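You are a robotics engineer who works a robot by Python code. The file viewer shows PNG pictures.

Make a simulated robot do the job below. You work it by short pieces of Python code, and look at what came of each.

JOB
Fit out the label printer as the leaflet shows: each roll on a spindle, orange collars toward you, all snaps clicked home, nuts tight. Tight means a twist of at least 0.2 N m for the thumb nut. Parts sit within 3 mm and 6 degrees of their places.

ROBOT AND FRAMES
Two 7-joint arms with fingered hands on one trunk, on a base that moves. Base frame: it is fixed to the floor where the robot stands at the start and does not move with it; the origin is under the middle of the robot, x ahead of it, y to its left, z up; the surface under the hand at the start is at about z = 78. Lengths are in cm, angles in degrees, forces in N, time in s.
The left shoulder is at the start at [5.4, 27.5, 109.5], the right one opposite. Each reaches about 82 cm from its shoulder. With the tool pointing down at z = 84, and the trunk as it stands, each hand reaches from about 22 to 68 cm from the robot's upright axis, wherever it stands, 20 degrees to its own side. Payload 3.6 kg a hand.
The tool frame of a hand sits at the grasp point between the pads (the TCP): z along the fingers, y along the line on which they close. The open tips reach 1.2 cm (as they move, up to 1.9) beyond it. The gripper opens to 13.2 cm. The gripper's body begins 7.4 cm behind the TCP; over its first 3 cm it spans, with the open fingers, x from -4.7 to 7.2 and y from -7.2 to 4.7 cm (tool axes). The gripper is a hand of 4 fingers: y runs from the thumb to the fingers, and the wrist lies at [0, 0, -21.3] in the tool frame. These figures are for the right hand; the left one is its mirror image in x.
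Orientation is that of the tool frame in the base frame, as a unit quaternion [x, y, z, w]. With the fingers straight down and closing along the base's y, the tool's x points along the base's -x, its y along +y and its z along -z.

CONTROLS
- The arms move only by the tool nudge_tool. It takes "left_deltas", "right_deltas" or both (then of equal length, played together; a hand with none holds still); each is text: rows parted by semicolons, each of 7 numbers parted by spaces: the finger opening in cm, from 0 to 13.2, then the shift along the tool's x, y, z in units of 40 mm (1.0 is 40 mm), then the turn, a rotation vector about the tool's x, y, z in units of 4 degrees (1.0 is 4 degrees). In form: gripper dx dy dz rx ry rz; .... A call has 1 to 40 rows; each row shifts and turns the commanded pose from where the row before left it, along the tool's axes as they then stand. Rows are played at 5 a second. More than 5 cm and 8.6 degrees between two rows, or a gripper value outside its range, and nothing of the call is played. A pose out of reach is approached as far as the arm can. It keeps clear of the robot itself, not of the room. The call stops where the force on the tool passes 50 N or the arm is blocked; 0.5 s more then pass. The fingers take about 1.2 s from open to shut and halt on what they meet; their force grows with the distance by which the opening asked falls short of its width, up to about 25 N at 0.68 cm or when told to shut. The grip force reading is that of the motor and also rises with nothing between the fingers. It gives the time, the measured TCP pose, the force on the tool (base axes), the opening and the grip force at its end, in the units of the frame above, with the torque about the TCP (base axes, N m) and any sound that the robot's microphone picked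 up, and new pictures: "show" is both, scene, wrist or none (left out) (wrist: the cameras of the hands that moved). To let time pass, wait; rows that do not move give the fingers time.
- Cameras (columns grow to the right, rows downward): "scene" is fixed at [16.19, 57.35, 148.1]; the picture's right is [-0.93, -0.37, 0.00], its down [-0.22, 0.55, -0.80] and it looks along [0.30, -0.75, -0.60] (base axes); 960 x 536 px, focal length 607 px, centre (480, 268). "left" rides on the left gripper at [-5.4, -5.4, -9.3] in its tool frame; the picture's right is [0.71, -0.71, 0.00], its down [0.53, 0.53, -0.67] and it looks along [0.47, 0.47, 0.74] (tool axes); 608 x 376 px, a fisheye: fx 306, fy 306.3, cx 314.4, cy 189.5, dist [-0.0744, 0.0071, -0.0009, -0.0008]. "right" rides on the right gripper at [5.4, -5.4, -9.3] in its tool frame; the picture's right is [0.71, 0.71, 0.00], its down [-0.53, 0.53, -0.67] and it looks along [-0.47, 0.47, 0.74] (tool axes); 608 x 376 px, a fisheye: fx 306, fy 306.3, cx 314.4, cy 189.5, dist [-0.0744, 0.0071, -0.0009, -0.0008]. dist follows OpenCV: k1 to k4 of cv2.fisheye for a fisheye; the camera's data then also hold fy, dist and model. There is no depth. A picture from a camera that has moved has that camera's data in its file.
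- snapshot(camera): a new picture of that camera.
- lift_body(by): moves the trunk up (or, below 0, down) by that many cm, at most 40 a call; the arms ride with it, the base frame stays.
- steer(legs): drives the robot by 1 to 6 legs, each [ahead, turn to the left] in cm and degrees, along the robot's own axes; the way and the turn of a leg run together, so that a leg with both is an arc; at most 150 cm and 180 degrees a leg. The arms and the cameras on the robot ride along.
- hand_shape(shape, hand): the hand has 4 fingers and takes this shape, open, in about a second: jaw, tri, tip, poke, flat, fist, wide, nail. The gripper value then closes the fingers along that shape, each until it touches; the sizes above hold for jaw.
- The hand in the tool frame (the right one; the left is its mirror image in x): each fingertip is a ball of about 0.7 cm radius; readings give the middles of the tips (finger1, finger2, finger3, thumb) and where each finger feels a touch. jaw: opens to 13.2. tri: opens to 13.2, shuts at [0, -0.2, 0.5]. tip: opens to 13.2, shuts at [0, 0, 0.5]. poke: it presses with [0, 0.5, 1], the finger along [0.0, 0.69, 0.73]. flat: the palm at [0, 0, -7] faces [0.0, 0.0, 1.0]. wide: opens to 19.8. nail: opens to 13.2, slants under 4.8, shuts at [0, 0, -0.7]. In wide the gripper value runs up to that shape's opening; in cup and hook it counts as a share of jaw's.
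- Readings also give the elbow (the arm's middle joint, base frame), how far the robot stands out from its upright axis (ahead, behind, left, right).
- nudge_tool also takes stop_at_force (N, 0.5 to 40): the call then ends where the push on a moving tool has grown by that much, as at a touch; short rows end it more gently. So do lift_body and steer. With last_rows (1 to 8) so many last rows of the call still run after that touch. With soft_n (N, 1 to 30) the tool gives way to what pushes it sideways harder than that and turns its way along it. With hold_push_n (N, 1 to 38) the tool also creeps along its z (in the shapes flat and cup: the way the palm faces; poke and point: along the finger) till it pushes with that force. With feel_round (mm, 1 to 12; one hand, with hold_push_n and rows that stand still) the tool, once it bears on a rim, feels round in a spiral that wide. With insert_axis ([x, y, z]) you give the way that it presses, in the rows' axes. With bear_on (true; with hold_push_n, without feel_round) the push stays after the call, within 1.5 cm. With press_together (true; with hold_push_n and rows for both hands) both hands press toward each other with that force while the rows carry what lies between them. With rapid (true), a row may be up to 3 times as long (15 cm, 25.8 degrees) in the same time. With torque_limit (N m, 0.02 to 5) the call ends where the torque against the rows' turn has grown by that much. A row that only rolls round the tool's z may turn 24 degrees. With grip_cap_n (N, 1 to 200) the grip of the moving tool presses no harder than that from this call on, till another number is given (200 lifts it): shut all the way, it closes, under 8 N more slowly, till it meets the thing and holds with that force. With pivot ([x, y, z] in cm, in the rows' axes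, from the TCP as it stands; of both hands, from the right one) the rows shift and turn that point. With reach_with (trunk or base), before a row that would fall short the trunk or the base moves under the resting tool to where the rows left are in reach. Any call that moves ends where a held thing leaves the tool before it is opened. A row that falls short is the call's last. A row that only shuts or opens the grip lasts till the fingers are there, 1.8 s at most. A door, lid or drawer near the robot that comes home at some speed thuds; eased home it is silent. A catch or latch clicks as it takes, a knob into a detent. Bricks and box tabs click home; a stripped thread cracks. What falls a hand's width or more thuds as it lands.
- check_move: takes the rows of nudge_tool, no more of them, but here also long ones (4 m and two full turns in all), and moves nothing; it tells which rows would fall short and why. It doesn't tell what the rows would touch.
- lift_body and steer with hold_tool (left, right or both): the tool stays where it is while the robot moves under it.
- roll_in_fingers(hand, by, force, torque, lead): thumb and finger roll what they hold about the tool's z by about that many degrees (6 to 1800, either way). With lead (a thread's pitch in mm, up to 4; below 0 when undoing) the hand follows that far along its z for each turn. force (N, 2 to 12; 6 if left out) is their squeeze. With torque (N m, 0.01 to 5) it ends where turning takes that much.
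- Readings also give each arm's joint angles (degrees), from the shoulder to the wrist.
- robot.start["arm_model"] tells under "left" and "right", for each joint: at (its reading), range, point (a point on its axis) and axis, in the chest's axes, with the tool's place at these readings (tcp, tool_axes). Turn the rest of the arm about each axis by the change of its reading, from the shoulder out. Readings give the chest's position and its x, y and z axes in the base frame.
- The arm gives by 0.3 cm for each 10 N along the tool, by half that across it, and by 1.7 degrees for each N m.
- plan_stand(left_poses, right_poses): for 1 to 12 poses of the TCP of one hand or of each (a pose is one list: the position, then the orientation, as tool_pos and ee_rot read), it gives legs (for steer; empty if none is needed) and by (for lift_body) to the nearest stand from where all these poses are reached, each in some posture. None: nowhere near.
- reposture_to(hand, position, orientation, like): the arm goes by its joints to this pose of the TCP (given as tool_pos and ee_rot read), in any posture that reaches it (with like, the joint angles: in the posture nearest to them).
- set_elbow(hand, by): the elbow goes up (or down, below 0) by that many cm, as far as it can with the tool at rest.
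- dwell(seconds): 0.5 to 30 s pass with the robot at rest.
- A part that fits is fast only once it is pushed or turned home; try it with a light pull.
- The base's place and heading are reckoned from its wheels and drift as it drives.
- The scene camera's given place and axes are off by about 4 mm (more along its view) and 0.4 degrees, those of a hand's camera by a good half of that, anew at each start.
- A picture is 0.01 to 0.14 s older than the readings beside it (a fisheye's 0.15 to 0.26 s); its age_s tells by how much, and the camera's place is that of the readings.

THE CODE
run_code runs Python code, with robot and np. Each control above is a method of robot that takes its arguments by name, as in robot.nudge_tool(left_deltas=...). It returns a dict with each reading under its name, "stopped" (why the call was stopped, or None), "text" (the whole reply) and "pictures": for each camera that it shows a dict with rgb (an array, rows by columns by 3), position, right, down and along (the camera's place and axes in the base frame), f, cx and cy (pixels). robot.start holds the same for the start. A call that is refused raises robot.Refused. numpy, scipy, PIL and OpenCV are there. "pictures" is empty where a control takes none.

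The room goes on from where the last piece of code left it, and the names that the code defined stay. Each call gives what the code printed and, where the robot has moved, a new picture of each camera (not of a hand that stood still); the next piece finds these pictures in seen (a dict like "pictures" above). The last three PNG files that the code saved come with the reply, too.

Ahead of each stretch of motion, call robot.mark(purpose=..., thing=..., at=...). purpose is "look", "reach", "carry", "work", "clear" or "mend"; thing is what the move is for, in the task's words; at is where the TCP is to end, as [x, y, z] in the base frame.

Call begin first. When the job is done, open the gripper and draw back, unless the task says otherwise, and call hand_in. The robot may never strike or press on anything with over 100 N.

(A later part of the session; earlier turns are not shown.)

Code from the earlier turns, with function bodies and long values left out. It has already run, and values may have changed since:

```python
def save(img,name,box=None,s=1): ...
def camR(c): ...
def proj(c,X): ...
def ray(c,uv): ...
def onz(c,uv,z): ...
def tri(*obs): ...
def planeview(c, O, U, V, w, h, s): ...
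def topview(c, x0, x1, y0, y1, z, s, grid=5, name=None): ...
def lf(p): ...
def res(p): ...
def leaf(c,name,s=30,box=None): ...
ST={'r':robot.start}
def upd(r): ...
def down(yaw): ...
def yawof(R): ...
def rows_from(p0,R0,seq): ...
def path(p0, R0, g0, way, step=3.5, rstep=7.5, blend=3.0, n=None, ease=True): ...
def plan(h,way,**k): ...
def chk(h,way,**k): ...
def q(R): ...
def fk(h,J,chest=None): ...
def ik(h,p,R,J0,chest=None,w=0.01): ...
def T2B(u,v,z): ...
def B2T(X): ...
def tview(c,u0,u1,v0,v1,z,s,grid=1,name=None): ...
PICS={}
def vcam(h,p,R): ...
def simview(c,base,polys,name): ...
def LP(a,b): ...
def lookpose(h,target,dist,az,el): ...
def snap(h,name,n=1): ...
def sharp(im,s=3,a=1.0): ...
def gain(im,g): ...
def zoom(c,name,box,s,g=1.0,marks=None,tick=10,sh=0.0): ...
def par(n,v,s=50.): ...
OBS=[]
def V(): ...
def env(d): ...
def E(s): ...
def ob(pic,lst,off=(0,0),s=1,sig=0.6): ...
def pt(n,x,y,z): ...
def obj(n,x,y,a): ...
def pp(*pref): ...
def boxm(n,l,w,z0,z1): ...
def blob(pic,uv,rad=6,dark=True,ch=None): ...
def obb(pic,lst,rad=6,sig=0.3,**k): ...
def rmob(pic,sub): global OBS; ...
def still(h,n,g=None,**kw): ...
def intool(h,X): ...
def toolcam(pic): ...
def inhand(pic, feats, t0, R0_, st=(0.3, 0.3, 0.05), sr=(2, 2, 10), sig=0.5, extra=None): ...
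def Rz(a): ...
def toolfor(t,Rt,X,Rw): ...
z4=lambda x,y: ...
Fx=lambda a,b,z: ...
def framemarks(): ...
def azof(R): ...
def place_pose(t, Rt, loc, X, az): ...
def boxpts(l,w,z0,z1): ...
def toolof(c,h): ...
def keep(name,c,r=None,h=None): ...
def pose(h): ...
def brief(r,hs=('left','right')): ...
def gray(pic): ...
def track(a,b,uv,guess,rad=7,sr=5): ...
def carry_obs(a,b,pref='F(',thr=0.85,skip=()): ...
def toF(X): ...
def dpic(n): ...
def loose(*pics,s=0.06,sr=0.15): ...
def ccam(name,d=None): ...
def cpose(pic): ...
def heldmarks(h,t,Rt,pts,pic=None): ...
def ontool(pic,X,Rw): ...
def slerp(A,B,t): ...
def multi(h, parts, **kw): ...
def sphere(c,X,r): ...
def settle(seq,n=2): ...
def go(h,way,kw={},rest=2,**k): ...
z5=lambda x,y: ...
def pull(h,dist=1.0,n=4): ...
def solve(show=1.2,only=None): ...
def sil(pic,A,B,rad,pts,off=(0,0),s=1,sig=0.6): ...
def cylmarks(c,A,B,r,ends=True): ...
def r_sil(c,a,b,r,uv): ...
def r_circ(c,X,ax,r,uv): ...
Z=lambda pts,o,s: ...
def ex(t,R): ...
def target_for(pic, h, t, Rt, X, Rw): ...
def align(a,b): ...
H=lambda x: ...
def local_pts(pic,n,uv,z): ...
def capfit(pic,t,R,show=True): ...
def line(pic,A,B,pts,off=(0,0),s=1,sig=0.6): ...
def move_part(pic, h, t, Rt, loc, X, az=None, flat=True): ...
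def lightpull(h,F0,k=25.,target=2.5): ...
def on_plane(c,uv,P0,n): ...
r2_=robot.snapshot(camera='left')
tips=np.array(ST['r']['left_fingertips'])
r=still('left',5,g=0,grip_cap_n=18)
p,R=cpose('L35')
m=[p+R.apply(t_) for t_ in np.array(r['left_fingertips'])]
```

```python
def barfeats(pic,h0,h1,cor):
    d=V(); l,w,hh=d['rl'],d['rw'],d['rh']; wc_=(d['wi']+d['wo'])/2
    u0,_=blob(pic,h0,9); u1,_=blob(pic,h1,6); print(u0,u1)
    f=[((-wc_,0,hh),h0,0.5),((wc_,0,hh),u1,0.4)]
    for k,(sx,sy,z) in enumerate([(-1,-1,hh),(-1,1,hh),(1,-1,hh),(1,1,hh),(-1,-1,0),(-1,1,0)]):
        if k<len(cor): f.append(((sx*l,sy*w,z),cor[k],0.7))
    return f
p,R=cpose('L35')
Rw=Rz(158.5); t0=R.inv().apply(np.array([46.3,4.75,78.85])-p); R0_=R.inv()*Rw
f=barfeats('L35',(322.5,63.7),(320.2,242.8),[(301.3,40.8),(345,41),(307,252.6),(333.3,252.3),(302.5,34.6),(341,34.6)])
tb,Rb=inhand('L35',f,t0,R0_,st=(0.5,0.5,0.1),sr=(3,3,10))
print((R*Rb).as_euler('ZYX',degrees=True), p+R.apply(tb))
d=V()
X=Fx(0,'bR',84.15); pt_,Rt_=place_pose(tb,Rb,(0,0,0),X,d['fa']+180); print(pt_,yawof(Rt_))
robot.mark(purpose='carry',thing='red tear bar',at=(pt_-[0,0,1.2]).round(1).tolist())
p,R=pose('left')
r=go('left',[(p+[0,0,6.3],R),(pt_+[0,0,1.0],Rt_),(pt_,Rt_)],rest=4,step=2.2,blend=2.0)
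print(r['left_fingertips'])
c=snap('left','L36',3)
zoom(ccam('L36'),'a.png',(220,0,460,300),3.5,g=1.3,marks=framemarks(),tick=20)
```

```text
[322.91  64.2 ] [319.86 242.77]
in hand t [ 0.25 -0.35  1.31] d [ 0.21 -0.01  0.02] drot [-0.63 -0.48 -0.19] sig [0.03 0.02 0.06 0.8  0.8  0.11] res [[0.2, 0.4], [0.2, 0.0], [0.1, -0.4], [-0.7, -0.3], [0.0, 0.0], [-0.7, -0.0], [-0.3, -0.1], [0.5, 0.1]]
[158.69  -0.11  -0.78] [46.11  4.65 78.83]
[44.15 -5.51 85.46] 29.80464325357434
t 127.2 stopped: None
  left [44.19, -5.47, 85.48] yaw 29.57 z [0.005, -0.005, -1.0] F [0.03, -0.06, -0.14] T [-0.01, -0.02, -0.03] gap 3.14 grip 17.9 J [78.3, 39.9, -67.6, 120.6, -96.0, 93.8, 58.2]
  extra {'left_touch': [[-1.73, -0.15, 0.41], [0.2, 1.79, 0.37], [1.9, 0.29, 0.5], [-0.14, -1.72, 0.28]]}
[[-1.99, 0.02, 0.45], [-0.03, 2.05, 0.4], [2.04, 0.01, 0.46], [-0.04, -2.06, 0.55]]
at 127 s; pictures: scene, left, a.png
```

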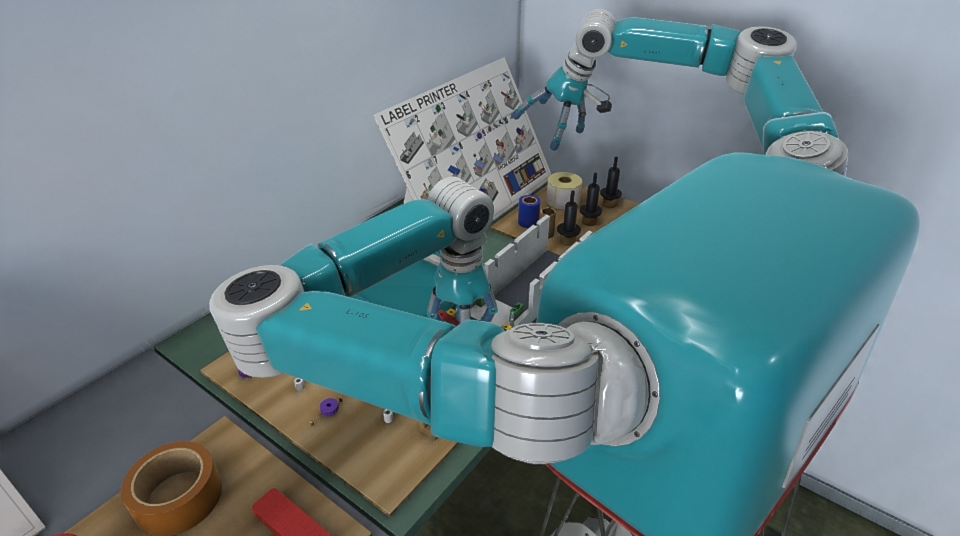

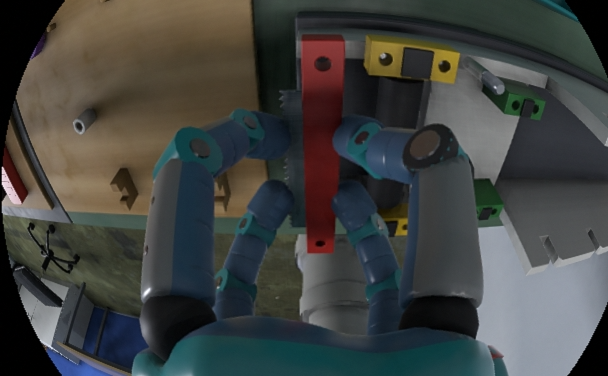

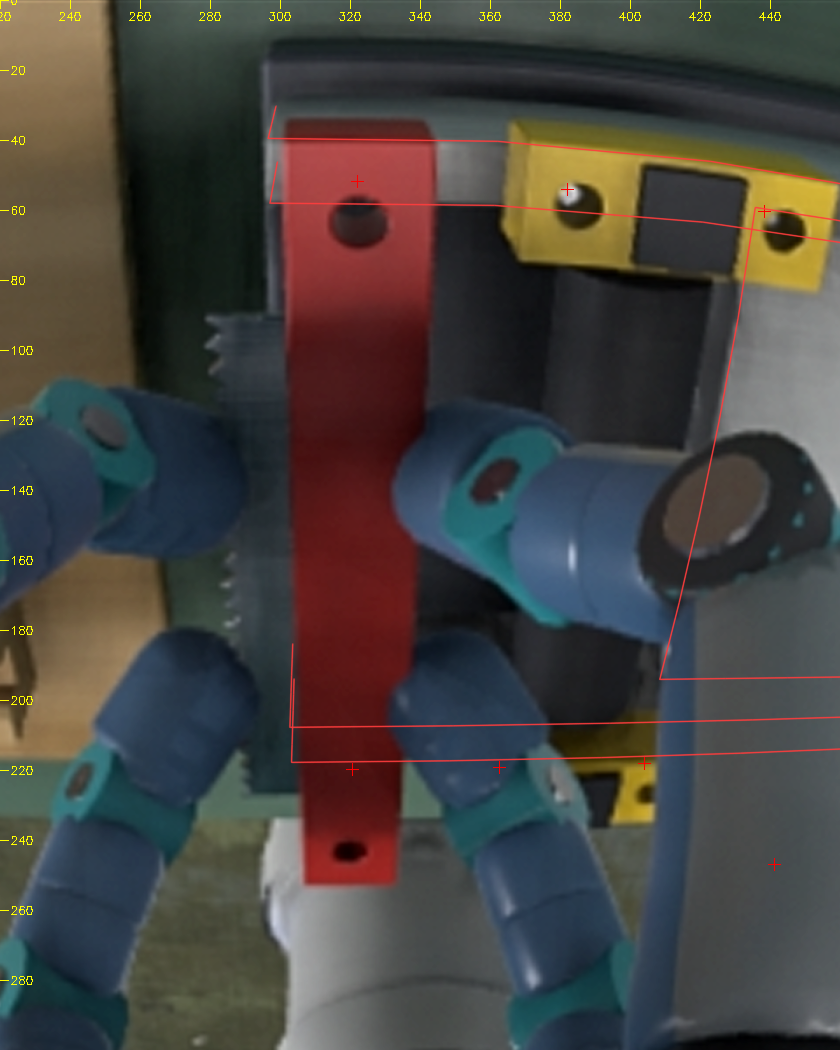

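```python
for pic in ['L27','L28','L29','L30','L31','L32','L33']:
    print(pic,[(o[1],o[2].round(0).tolist()) for o in OBS if o[0]==pic and o[1].startswith('F(')])
print({k:round(v,2) for k,v in V().items() if k.split('_')[0] not in PICS})
zoom(ccam('L36'),'a.png',(350,20,570,140),5,g=1.3,marks=framemarks(),tick=10)
zoom(ccam('L36'),'b.png',(360,160,590,290),5,g=1.3,marks=framemarks(),tick=10)
```

```text
L27 [('F(wo,bT,zt)', [519.0, 209.0]), ('F(wi,bT,zt)', [512.0, 223.0]), ('F(wo,bT,zl)', [474.0, 137.0]), ('F(wi,bT,zl)', [470.0, 150.0]), ('F(wo,bs1+sw,zs1)', [528.0, 177.0]), ('F(wo,bs1-sw,zs1)', [539.0, 178.0]), ('F(wo,bs2+sw,zs2)', [588.0, 181.0]), ('F(wo,bs2-sw,zs2)', [594.0, 181.0]), ('F(gAa+gw,gAb-gl,zd+gh+gAz)', [461.0, 169.0]), ('F(-(wi+wo)/2,bY0,zl+yh+yAz)', [293.0, 268.0]), ('F(-(wi+wo)/2,bY1,zl+yh+yAz)', [330.0, 268.0]), ('F(-(wi+wo)/2+yw,(bY0+bY1)/2+yl,zl+yh+yAz)', [283.0, 262.0]), ('F(-(wi+wo)/2+yw,(bY0+bY1)/2-yl,zl+yh+yAz)', [340.0, 262.0]), ('F(-(wi+wo)/2-yw,(bY0+bY1)/2+yl,zl+yh+yAz)', [284.0, 274.0]), ('F(-(wi+wo)/2-yw,(bY0+bY1)/2-yl,zl+yh+yAz)', [339.0, 274.0]), ('F(wo,(bY0+bY1)/2+nw2,zn)', [304.0, 120.0]), ('F(wo,(bY0+bY1)/2-nw2,zn)', [322.0, 120.0])]
L28 [('F(wo,bT,zt)', [519.0, 226.0]), ('F(wi,bT,zt)', [512.0, 239.0]), ('F(wi,bT,zl)', [470.0, 162.0]), ('F(wo,bs1+sw,zs1)', [529.0, 189.0]), ('F(wo,bs1-sw,zs1)', [541.0, 191.0]), ('F(wo,bs2+sw,zs2)', [589.0, 192.0]), ('F(wo,bs2-sw,zs2)', [595.0, 192.0]), ('F(-(wi+wo)/2,bY0,zl+yh+yAz)', [290.0, 279.0]), ('F(-(wi+wo)/2,bY1,zl+yh+yAz)', [328.0, 279.0]), ('F(-(wi+wo)/2+yw,(bY0+bY1)/2+yl,zl+yh+yAz)', [281.0, 273.0])]
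L29 []
L30 []
L31 []
L32 []
L33 [('F(wo,bF,zl)', [457.0, 46.0]), ('F(wi,bF,zl)', [454.0, 59.0]), ('F((wi+wo)/2,bR,zwp)', [475.0, 60.0]), ('F(-(wi+wo)/2,bR,zwp)', [435.0, 188.0]), ('F(-wi,bF,zl)', [421.0, 178.0]), ('F(-wo,bF,zl)', [418.0, 187.0]), ('F(-wi,bT,zt)', [574.0, 231.0]), ('F(-wo,bT,zt)', [569.0, 237.0]), ('F(gAa,gAb+gb,zd+gh+gAz)', [571.0, 113.0]), ('F((wi+wo)/2,bY0,zl+yh+yBz)', [513.0, 73.0]), ('F((wi+wo)/2,bY1,zl+yh+yBz)', [540.0, 83.0])]
{'left_tx': np.float64(0.15), 'left_rx': np.float64(-0.01), 'left_ty': np.float64(-0.19), 'left_ry': np.float64(0.06), 'left_tz': np.float64(0.02), 'left_rz': np.float64(-0.03), 'right_tx': np.float64(-0.06), 'right_rx': np.float64(-0.09), 'right_ty': np.float64(0.06), 'right_ry': np.float64(0.08), 'right_tz': np.float64(0.05), 'right_rz': np.float64(0.02), 'scene_tx': np.float64(-0.15), 'scene_rx': np.float64(0.02), 'scene_ty': np.float64(0.14), 'scene_ry': np.float64(0.0), 'scene_tz': np.float64(-0.74), 'scene_rz': np.float64(0.06), 'ox': np.float64(-0.16), 'oy': np.float64(0.01), 'oa': np.float64(0.39), 'fx': np.float64(41.66), 'fy': np.float64(-15.01), 'fa': np.float64(-15.03), 'wi': np.float64(4.14), 'wo': np.float64(4.94), 'zl': np.float64(82.92), 'zd': np.float64(81.9), 'zt': np.float64(88.12), 'bF': np.float64(10.36), 'bD0': np.float64(4.15), 'bD1': np.float64(-2.01), 'bT': np.float64(-2.4), 'bS': np.float64(2.99), 'zS': np.float64(85.66), 'ga': np.float64(3.38), 'gb': np.float64(0.69), 'zgp': np.float64(82.88), 'bR': np.float64(9.39), 'bY0': np.float64(7.1), 'bY1': np.float64(4.7), 'zwp': np.float64(83.46), 'zB': np.float64(78.8), 'gA_x': np.float64(63.17), 'gA_y': np.float64(5.29), 'gA_a': np.float64(-89.31), 'gB_x': np.float64(65.94), 'gB_y': np.float64(12.17), 'gB_a': np.float64(-17.35), 'gl': np.float64(1.28), 'gw':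 np.float64(0.53), 'gh': np.float64(2.31), 'yl': np.float64(1.78), 'yw': np.float64(0.71), 'yh': np.float64(1.13), 'nh': np.float64(1.2), 'sh': np.float64(2.0), 'nA_x': np.float64(57.93), 'nA_y': np.float64(11.86), 'nA_z': np.float64(80.11), 'spA_x': np.float64(64.71), 'spA_y': np.float64(9.7), 'spA_z': np.float64(80.26), 'yA_x': np.float64(54.18), 'yA_y': np.float64(8.1), 'yA_a': np.float64(11.06), 'yB_x': np.float64(61.12), 'yB_y': np.float64(-1.52), 'yB_a': np.float64(43.95), 'nB_x': np.float64(73.96), 'nB_y': np.float64(10.25), 'nB_z': np.float64(80.09), 'spB_x': np.float64(49.26), 'spB_y': np.float64(10.01), 'spB_z': np.float64(80.28), 'rb_x': np.float64(49.96), 'rb_y': np.float64(16.25), 'rb_a': np.float64(0.82), 'bp_x': np.float64(72.28), 'bp_y': np.float64(-1.05), 'bp_a': np.float64(75.2), 'rh': np.float64(0.94), 'rl': np.float64(5.38), 'rw': np.float64(0.68), 'zP': np.float64(80.7), 'pl': np.float64(5.57), 'pb0': np.float64(-0.78), 'pb1': np.float64(4.2), 'bs1': np.float64(-4.78), 'bs2': np.float64(-10.78), 'bs3': np.float64(-17.9), 'sw': np.float64(0.45), 'zs1': np.float64(86.02), 'zs2': np.float64(86.06), 'zs3': np.float64(85.5), 'zS2': np.float64(85.8), 'nw': np.float64(0.32), 'gAa': np.float64(3.41), 'gAb': np.float64(-0.01), 'gAz': np.float64(0.12), 'ro_x': np.float64(41.71), 'ro_y': np.float64(6.12), 'ro_a': np.float64(74.6), 'zro': np.float64(80.36), 'ror': np.float64(1.0), 'rol': np.float64(3.46), 'roL': np.float64(4.86), 'trR_x': np.float64(48.92), 'trR_y': np.float64(-24.02), 'trR_z': np.float64(81.86), 'trL_x': np.float64(53.55), 'trL_y': np.float64(-6.5), 'trL_z': np.float64(81.82), 'axr': np.float64(0.39), 'gBa': np.float64(-3.38), 'gBb': np.float64(0.01), 'gBz': np.float64(0.1), 'zro2': np.float64(82.61), 'bro': np.float64(0.04), 'yAz': np.float64(0.06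), 'zn': np.float64(82.12), 'nw2': np.float64(0.43), 'yBz': np.float64(0.09), 'r2_x': np.float64(46.06), 'r2_y': np.float64(4.69), 'r2_a': np.float64(158.32), 'blz': np.float64(0.78), 'blw': np.float64(1.5)}
at 127 s; pictures: a.png, b.png
```

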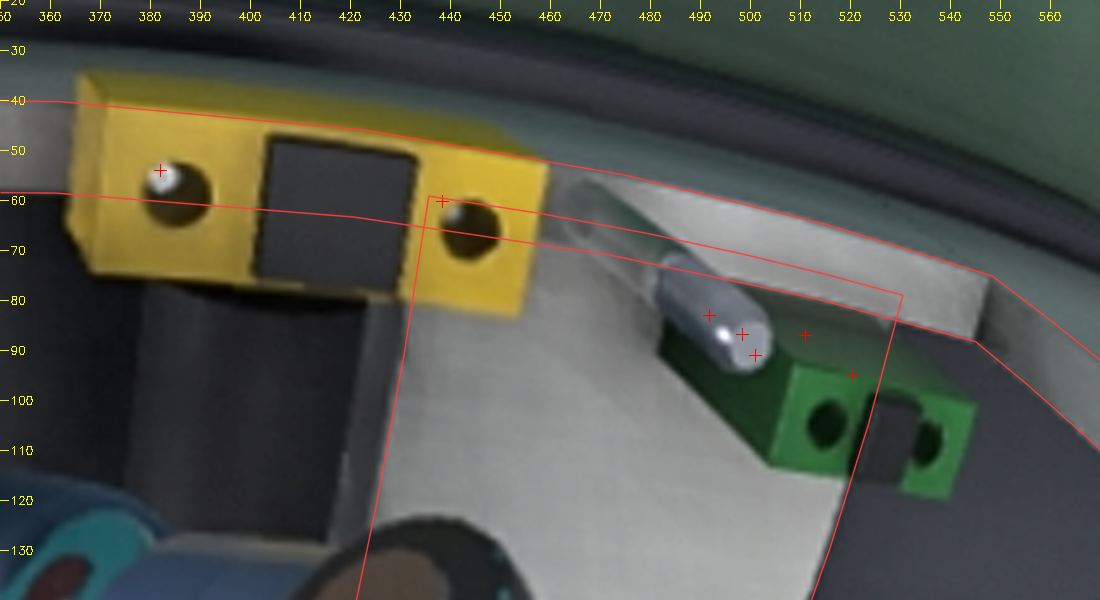

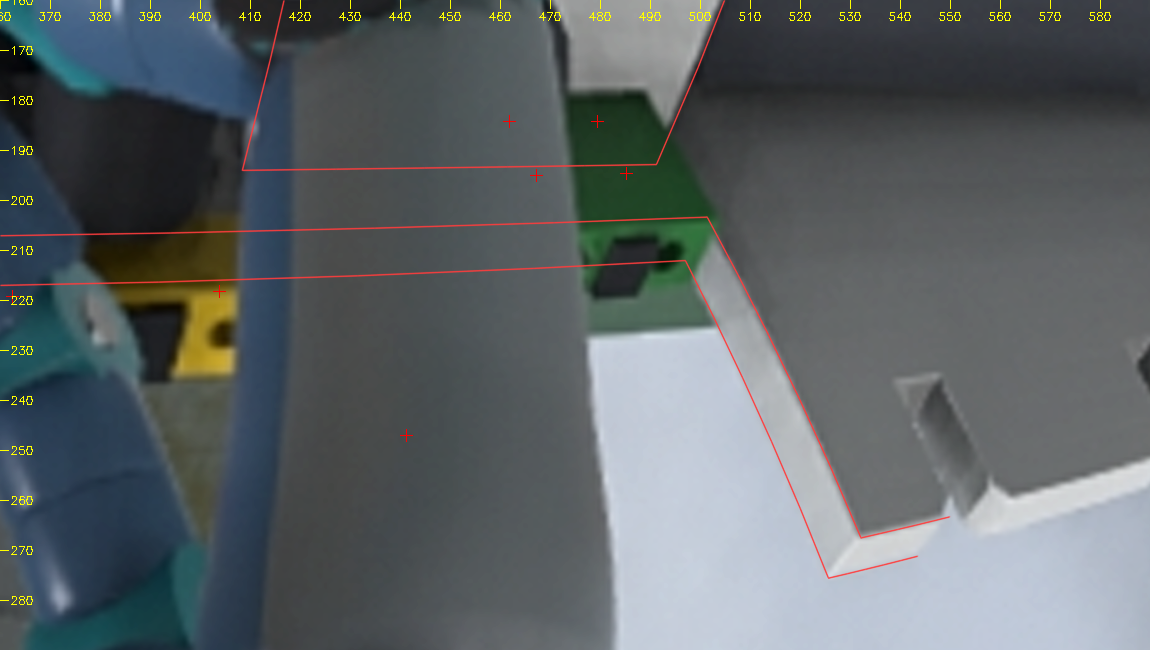

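```python
loose('L36')
ob('L36',[('F((wi+wo)/2,bY0,zl+yh+yBz)',(178,193)),('F((wi+wo)/2,bY1,zl+yh+yBz)',(470,229)),('F(gAa,gAb+gb,zd+gh+gAz)',(827,423)),('F(wo,bT,zl)',(990,279)),('F(wi,bT,zl)',(975,342))],off=(350,20),s=5)
ob('L36',[('F(-wi,bT,zt)',(860,535)),('F(-wo,bT,zt)',(828,575)),('F(-(wi+wo)/2,bY1,zl+yh+yAz)',(225,334)),('F(gBa,gBb-gb,zd+gh+gBz)',(668,256))],off=(360,160),s=5)
ob('L36',[('F(wo,bF,zl)',(296.3,39.8)),('F(wi,bF,zl)',(297,57.8))],sig=1.0)
solve(only=['L36_'])
print({k:round(v,3) for k,v in V().items() if k.startswith('L36')})
f=barfeats('L36',(322.4,63.4),(320.2,242.8),[(301.3,40.8),(345,41),(307,252.6),(333.3,252.3),(302.5,34.6),(341,34.6)])
tb,Rb=inhand('L36',f,tb,Rb,st=(0.3,0.3,0.05),sr=(1,1,5))
wc_=4.54
for x in (-wc_,wc_):
    print(toF(heldmarks('left',tb,Rb,[(x,0,0)],'L36')[0]))
print(V()['bR'])
p,R=cpose('L36'); print((R*Rb).as_euler('ZYX',degrees=True))
```

```text
rms 0.41 n 480
    L1 F(-(wi+wo)/2,bY0,zwp) [-0.1  1.5]
    L13 F(-wi,bD0,zd) [-1.3  2.4]
    L13 F(wi,bT,zl) [ 1.4 -0.8]
    L14 F(-(wi+wo)/2,bY1,zl) [ 0.3 -1.6]
    L18 F((wi+wo)/2,bS,zl) [1.1 0.5]
    L19 O("rb",-(wi+wo)/2,0,zB+rh) [-1.7  0.1]
    L22 sil F(-1,(bY0+bY1)/2+bro,zro2) [1.2 0.2]
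    L30 O("rb",rl,-rw,zB+rh) [-0.3  1.2]
    L31 O("rb",rl,-rw,zB+rh) [ 1.3 -0.3]
    L5 F(ga,-gb,zd) [0.9 0.2]
    L5 F(wi,bD1,zd) [-1.8 -0.1]
    L5 F(-(wi+wo)/2,bS,zl) [1.1 0.8]
    L5 F(-wi,bD0,zd) [ 1.  -1.3]
    L8 F(gAa,gAb+gb,zd+gh+gAz) [1.2 1.1]
    R0 F(-(wi+wo)/2,bR,zwp) [0.1 1.2]
    R0 F(-(wi+wo)/2,bY0,zwp) [0.4 1.7]
    R0 F((wi+wo)/2,bY0,zwp) [0.2 1.3]
{'L36_dx': np.float64(0.005), 'L36_wx': np.float64(-0.021), 'L36_dy': np.float64(-0.009), 'L36_wy': np.float64(-0.012), 'L36_dz': np.float64(0.022), 'L36_wz': np.float64(0.039)}
[322.73  63.71] [319.65 242.99]
in hand t [ 0.25 -0.35  1.32] d [-0.    0.    0.01] drot [-0.11  0.1   0.03] sig [0.02 0.02 0.04 0.58 0.58 0.11] res [[0.3, 0.5], [0.3, -0.1], [0.2, -0.5], [-0.8, -0.4], [-0.1, 0.2], [-0.8, 0.1], [-0.3, -0.2], [0.4, 0.1]]
[ 4.58  9.42 84.2 ]
[-4.5   9.45 84.17]
9.391469829853799
[164.74   0.21  -0.51]
at 127 s; pictures: none, as the robot has not moved
```

```python
d=V()
pt_,Rt_=move_part('L36','left',tb,Rb,(0,0,0),Fx(0,'bR',83.75),az=d['fa']+180)
print(pt_,yawof(Rt_))
robot.mark(purpose='work',thing='red tear bar',at=(pt_-[0,0,0.8]).round(1).tolist())
r=go('left',[(pt_,Rt_)],rest=1,n=2,ease=False)
r=still('left',8,hold_push_n=12,soft_n=3)
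c=snap('left','L37',3)
zoom(ccam('L37'),'a.png',(220,0,460,300),3.5,g=1.3,marks=framemarks(),tick=20)
```

```text
[44.13 -5.5  85.05] 29.798139664268334
t 128.3 stopped: None
  left [44.01, -5.5, 85.12] yaw 30.22 z [0.004, -0.007, -1.0] F [0.1, -0.2, -0.1] T [0.0, -0.02, 0.01] gap 3.18 grip 17.7 J [77.9, 39.7, -67.9, 120.6, -96.6, 93.6, 58.8]
  extra {'left_touch': [[-1.79, -0.18, 0.48], [0.23, 1.85, 0.39], [1.82, 0.33, 0.57], [-0.18, -1.81, 0.39]]}
t 130.3 stopped: None
  left [44.06, -5.98, 83.32] yaw 30.19 z [-0.002, -0.033, -0.999] F [-0.31, -1.35, 4.15] T [-0.45, 0.12, 0.01] gap 3.21 grip 18.3 J [75.7, 39.6, -69.1, 120.6, -99.7, 91.2, 58.2]
  extra {'left_touch': [[-2.12, -0.17, -0.41], [0.27, 2.07, -0.41], [1.43, 0.32, 0.13], [-0.26, -1.48, 0.19]], 'heard': 'snap'}
at 130 s; pictures: scene, left, a.png
```

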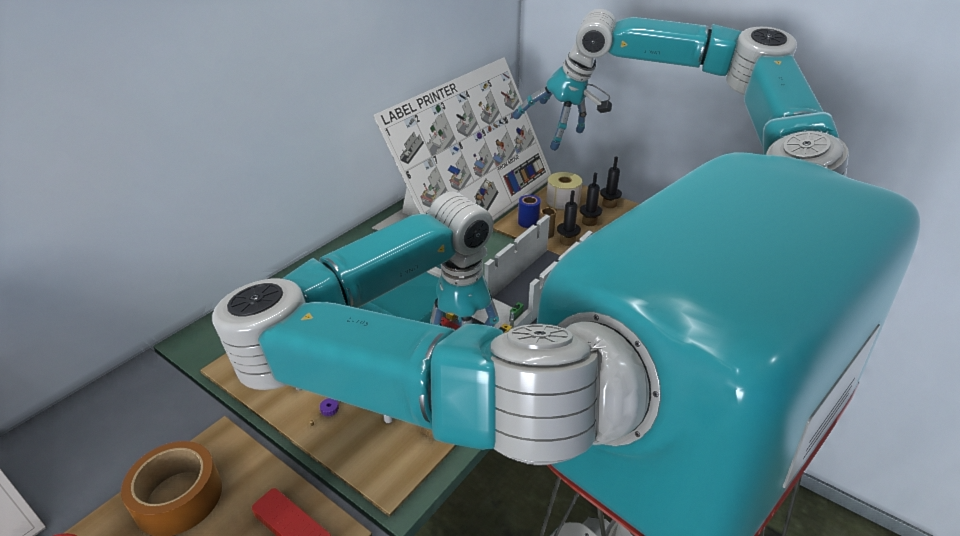

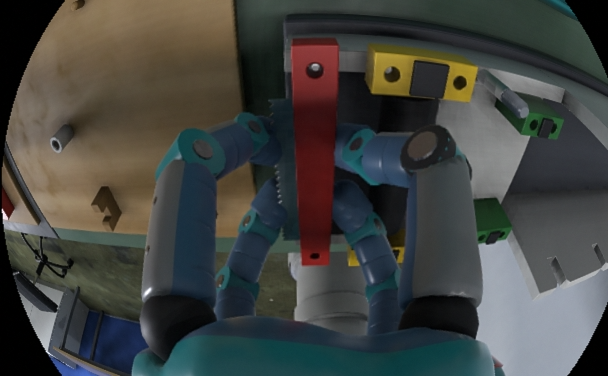

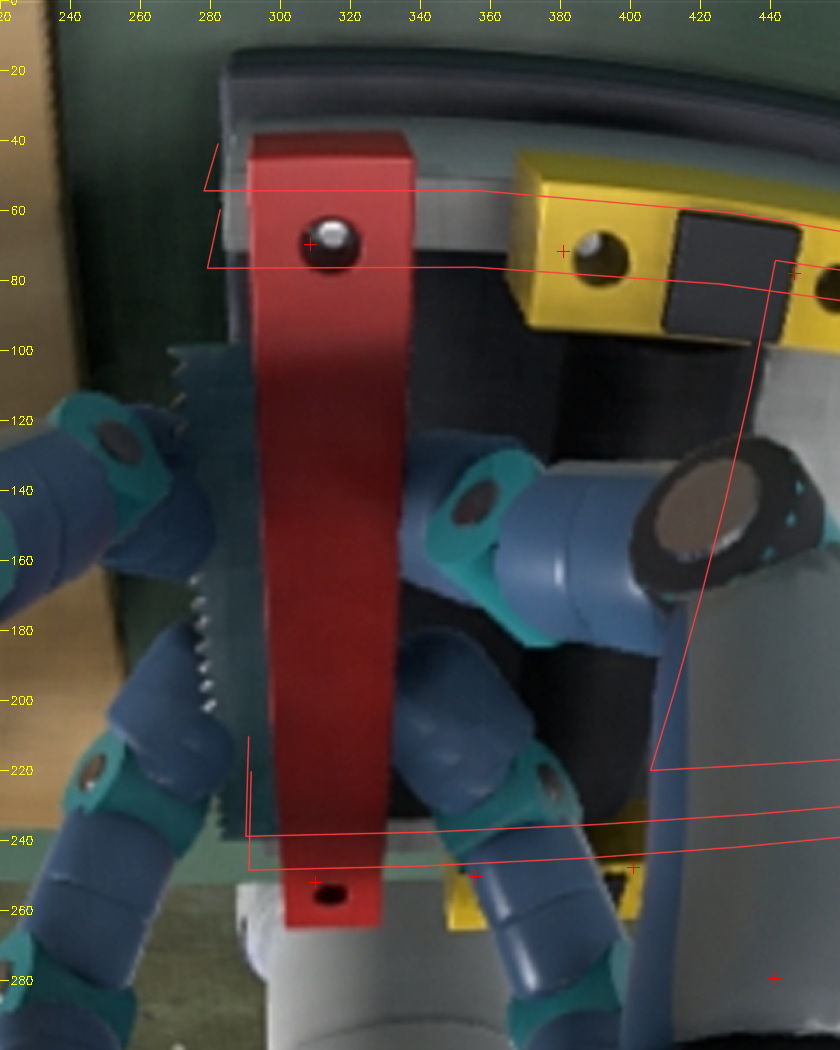

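```python
r=upd(robot.dwell(seconds=0.5)); brief(r,('left',)); print(r['left_fingertips'])
c=snap('left','L37',3)
zoom(ccam('L37'),'a.png',(220,0,460,300),3.5,g=1.3,marks=framemarks(),tick=20)
zoom(ccam('L37'),'b.png',(430,40,600,310),4,g=1.3,marks=framemarks(),tick=20)
```

```text
t 130.8 stopped: None
  left [43.96, -5.89, 83.2] yaw 30.08 z [-0.003, -0.034, -0.999] F [-2.03, -4.25, 4.15] T [-0.47, 0.14, -0.02] gap 3.19 grip 18.2 J [75.6, 39.6, -69.2, 120.6, -99.8, 91.1, 58.2]
  extra {'left_touch': [[-2.08, -0.21, -0.5], [0.19, 2.16, -0.54], [1.38, 0.3, 0.12], [-0.29, -1.39, 0.21]]}
[[-1.67, -0.03, 0.2], [0.02, 1.62, 0.23], [1.55, -0.04, 0.07], [0.02, -1.6, 0.23]]
at 131 s; pictures: scene, a.png, b.png
```

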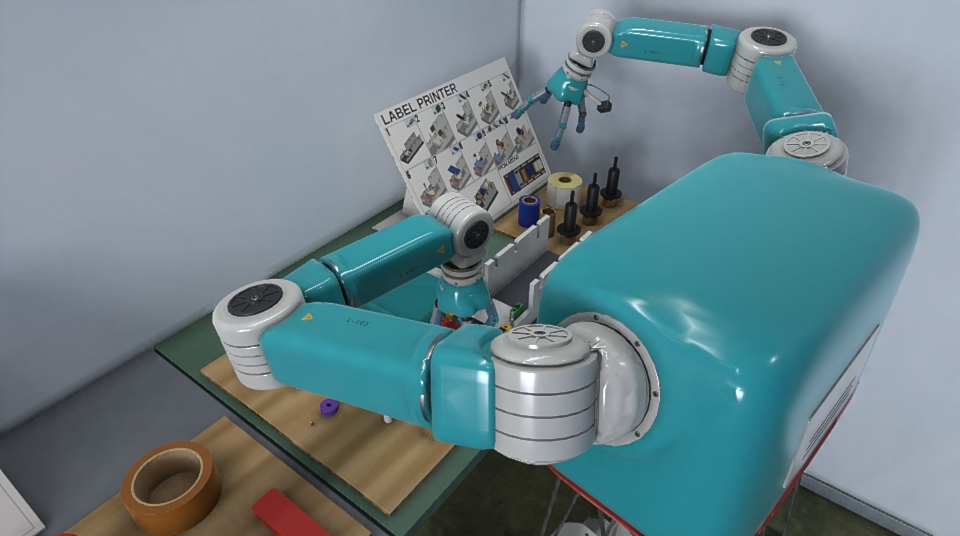

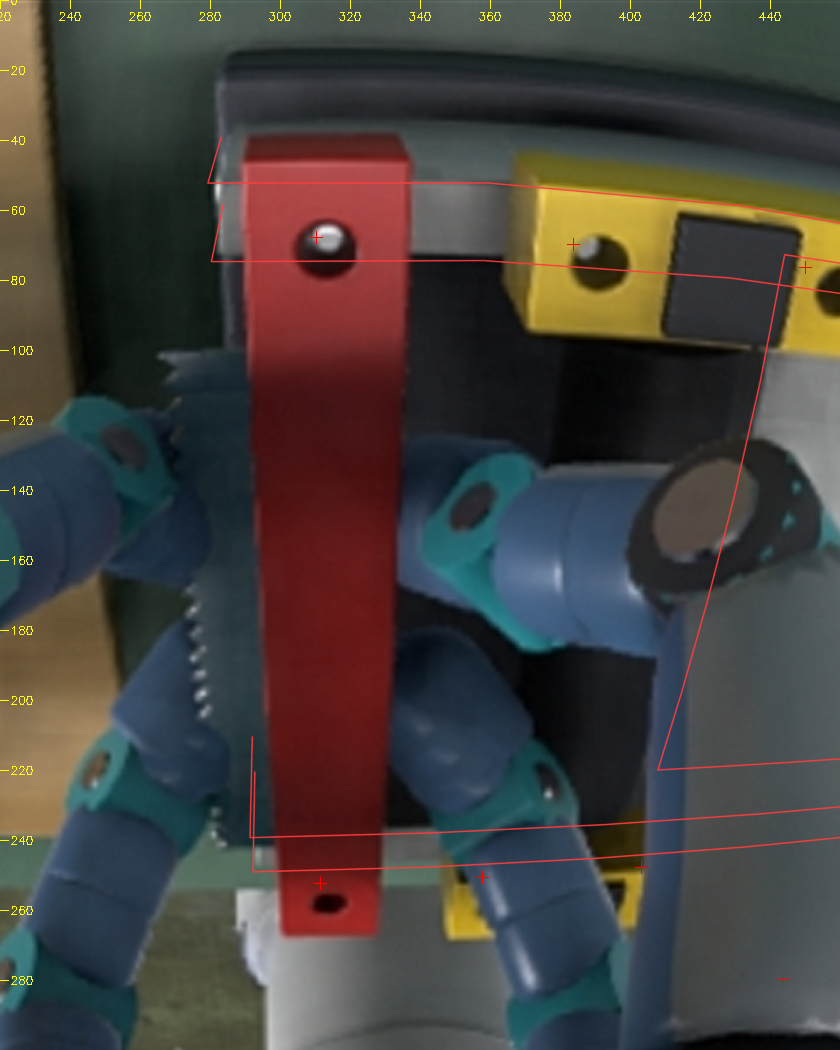

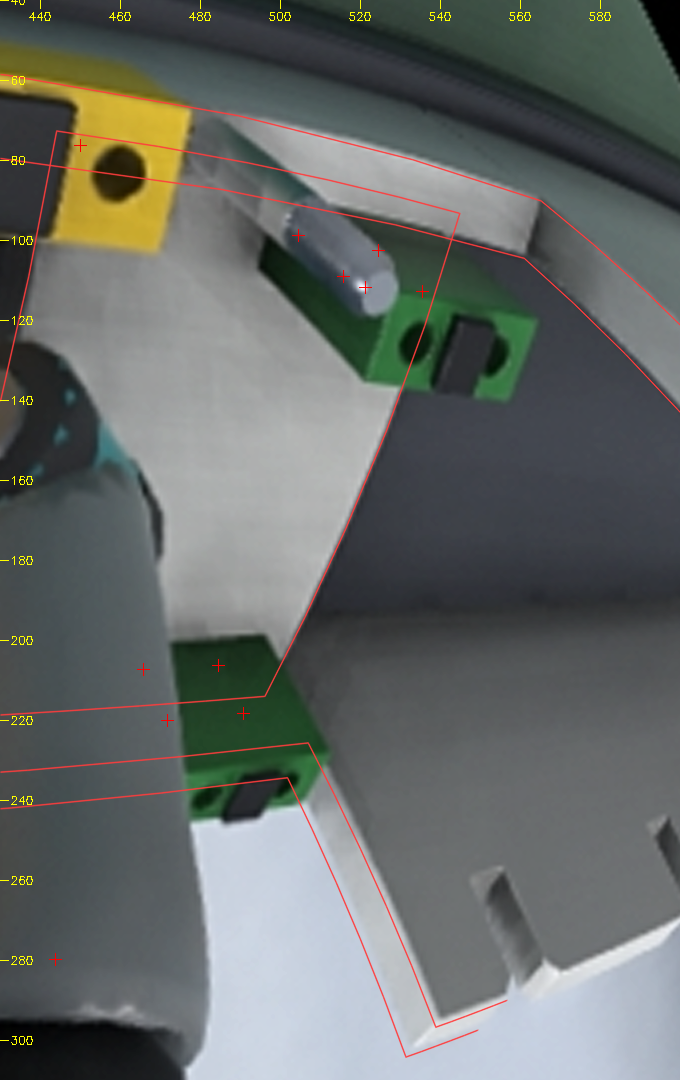

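```python
robot.mark(purpose='work',thing='red tear bar',at=[44.0,-5.7,83.5])
p,R=pose('left')
sh=R.inv().apply([0.08,0.2,0.27])/4/3
rows=';'.join([f'0 {sh[0]:.4f} {sh[1]:.4f} {sh[2]:.4f} 0 0 0']*3+['0 0 0 0 0 0 0']*3)
r=upd(robot.nudge_tool(left_deltas=rows,grip_cap_n=8)); brief(r,('left',)); print(r['left_fingertips'])
```

```text
t 132.3 stopped: None
  left [44.03, -5.81, 83.38] yaw 30.05 z [-0.008, -0.032, -0.999] F [-2.83, -9.06, 0.84] T [-0.31, 0.09, 0.04] gap 3.04 grip 8.4 J [75.7, 39.9, -68.9, 120.8, -99.3, 91.2, 58.1]
  extra {'left_touch': [[-2.07, -0.21, -0.29], [0.1, 2.07, -0.25], [1.45, 0.34, 0.22], [-0.26, -1.52, 0.35]]}
[[-1.77, -0.02, 0.39], [-0.02, 1.65, 0.47], [1.75, -0.07, 0.2], [0.01, -1.8, 0.3]]
at 132 s; pictures: scene
```

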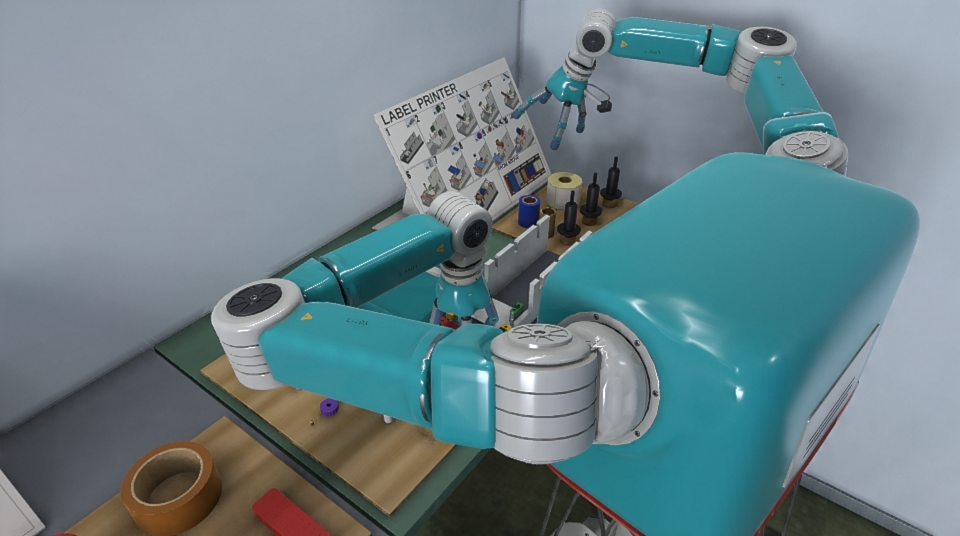

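```python
p,R=pose('left')
sh=R.inv().apply([-0.08,-0.24,0.2])/4/2
rows=';'.join([f'0 {sh[0]:.4f} {sh[1]:.4f} {sh[2]:.4f} 0 0 0']*2+['0 0 0 0 0 0 0']*3)
r=upd(robot.nudge_tool(left_deltas=rows)); brief(r,('left',)); print(r['left_fingertips'])
```

```text
t 133.4 stopped: None
  left [44.11, -5.67, 83.43] yaw 30.17 z [-0.006, -0.027, -1.0] F [-0.24, -4.61, -4.12] T [-0.29, 0.08, 0.03] gap 3.03 grip 8.1 J [75.9, 39.6, -69.0, 120.5, -99.2, 91.5, 58.3]
  extra {'left_touch': [[-1.94, -0.14, -0.29], [0.19, 2.13, -0.31], [1.47, 0.3, 0.17], [-0.37, -1.53, 0.24]]}
[[-1.77, -0.02, 0.39], [-0.04, 1.81, 0.43], [1.75, -0.07, 0.2], [0.01, -1.8, 0.3]]
at 133 s; pictures: scene
```

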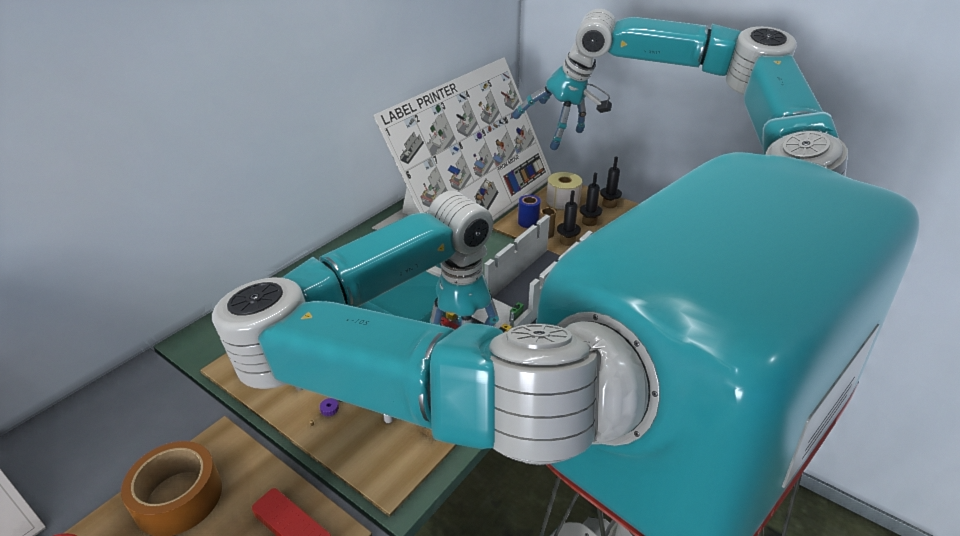

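```python
robot.mark(purpose='clear',thing='red tear bar',at=[44.2,-5.4,87.0])
r=still('left',1,g=4.4); print(r['left_fingertips'])
p,R=pose('left')
S=E('Q("spB")'); print(S)
r=go('left',[((44.15,-5.5,84.6),down(30)),((44.3,-5.0,87.0),down(30))],rest=0,step=1.5,blend=0.5)
```

```text
t 135.8 stopped: None
  left [44.07, -5.82, 83.36] yaw 30.22 z [-0.013, -0.033, -0.999] F [0.72, -0.22, -0.01] T [0.04, 0.03, -0.01] gap 4.41 grip 0.0 J [75.5, 39.7, -68.8, 120.5, -99.3, 91.1, 58.0]
  extra {'left_touch': [None, None, [3.54, -0.38, 0.42], [0.36, -3.34, 0.67]]}
[[-2.87, -0.01, 0.48], [0.05, 2.82, 0.56], [2.7, -0.03, 0.44], [-0.02, -2.82, 0.45]]
[49.26 10.01 80.28]
t 136.9 stopped: None
  left [44.2, -4.89, 87.22] yaw 29.95 z [0.012, 0.02, -1.0] F [-0.5, 0.0, 0.5] T [-0.01, -0.02, 0.0] gap 4.3 grip 0.0 J [80.1, 40.6, -66.3, 121.2, -93.2, 96.1, 59.1]
at 137 s; pictures: scene, left
```

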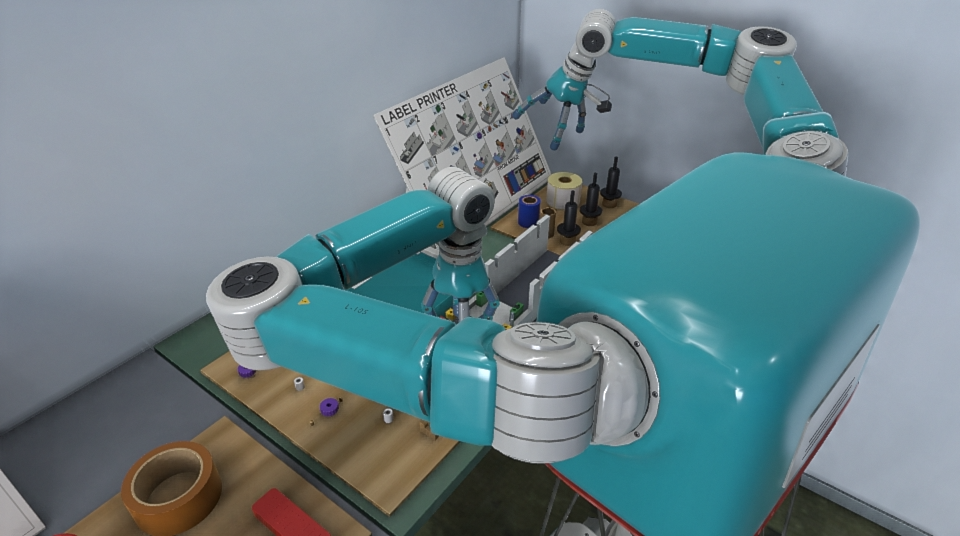

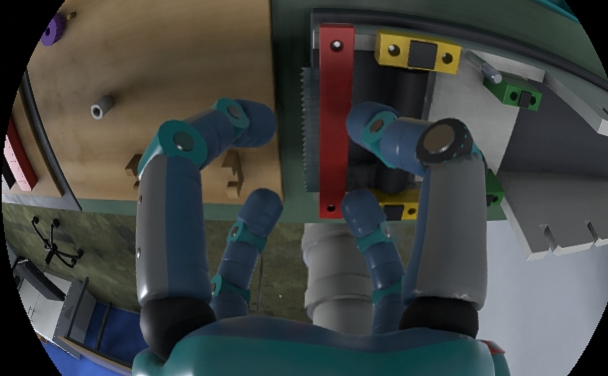

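```python
S=E('Q("spB")'); tg=np.array([S[0],S[1],80.45])
robot.mark(purpose='reach',thing='white spacer',at=tg.round(1).tolist())
r=go('left',[((46.0,0.5,87.2),down(30),4.0),((S[0],S[1],84.0),down(30),3.6),(tg,down(30),3.6)],rest=4,step=2.8,blend=2.0)
print(r['left_fingertips'])
c=snap('left','L38',3)
zoom(ccam('L38'),'a.png',(230,90,400,260),5,g=1.3,marks=[S,S-[0,0,1.47]],tick=10)
```

```text
t 139.6 stopped: None
  left [49.33, 9.78, 80.48] yaw 29.84 z [0.003, 0.003, -1.0] F [0.05, -0.25, -0.02] T [0.0, -0.02, 0.01] gap 3.6 grip 0.1 J [60.3, 69.2, -64.9, 133.0, -102.0, 85.3, 39.7]
[[-2.47, 0.06, 0.53], [-0.03, 2.45, 0.51], [2.42, -0.04, 0.46], [0.05, -2.45, 0.44]]
at 140 s; pictures: scene, left, a.png
```

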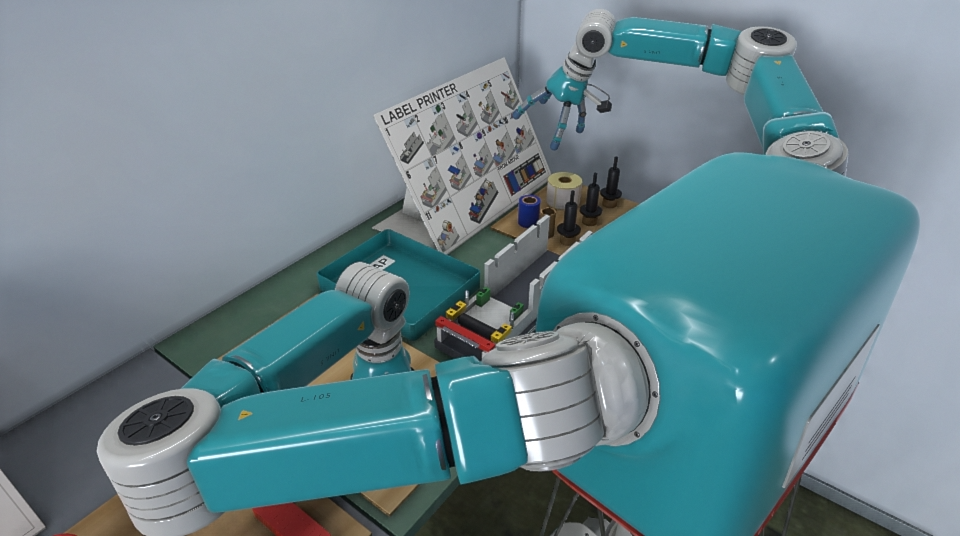

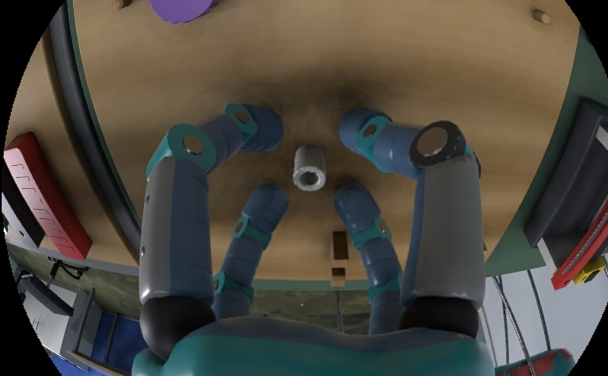

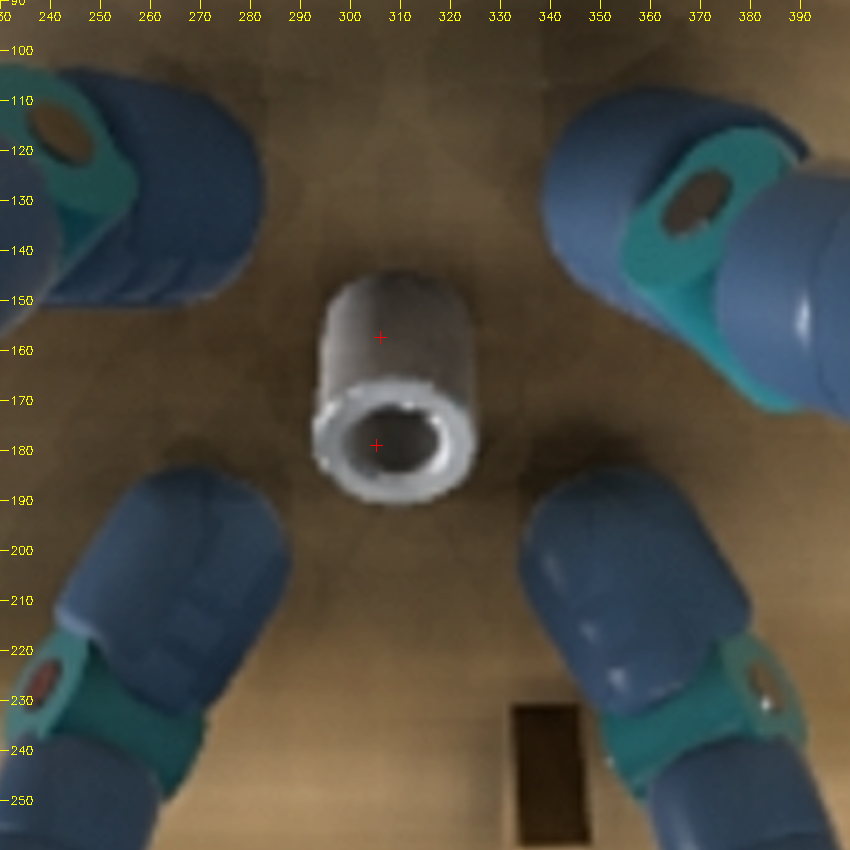

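```python
p,R=pose('left')
r=go('left',[(p+[0,0.05,-0.1],R,2.4)],rest=0,n=1,ease=False,kw=dict(grip_cap_n=10))
r=still('left',4,g=0); print(r['left_fingertips'])
c=snap('left','L39',3)
zoom(ccam('L39'),'a.png',(250,110,380,240),6,g=1.3,tick=10)
```

```text
t 140.3 stopped: None
  left [49.35, 9.98, 80.3] yaw 29.78 z [0.005, 0.003, -1.0] F [-0.2, 0.5, 0.8] T [-0.01, -0.04, -0.02] gap 2.69 grip 3.7 J [60.1, 69.2, -65.0, 133.0, -102.3, 85.1, 39.5]
t 142.0 stopped: None
  left [49.34, 9.98, 80.3] yaw 29.79 z [0.004, 0.003, -1.0] F [0.05, -0.02, 0.29] T [0.03, -0.02, 0.02] gap 0.92 grip 10.4 J [60.1, 69.2, -65.0, 133.0, -102.3, 85.1, 39.5]
  extra {'left_touch': [[-0.59, 0.02, 0.48], [0.02, 0.71, 0.49], [0.6, -0.01, 0.41], [-0.02, -0.57, 0.47]]}
[[-1.04, -0.04, 0.56], [-0.05, 1.14, 0.57], [1.07, -0.02, 0.36], [0.03, -0.93, 0.47]]
at 142 s; pictures: scene, left, a.png
```

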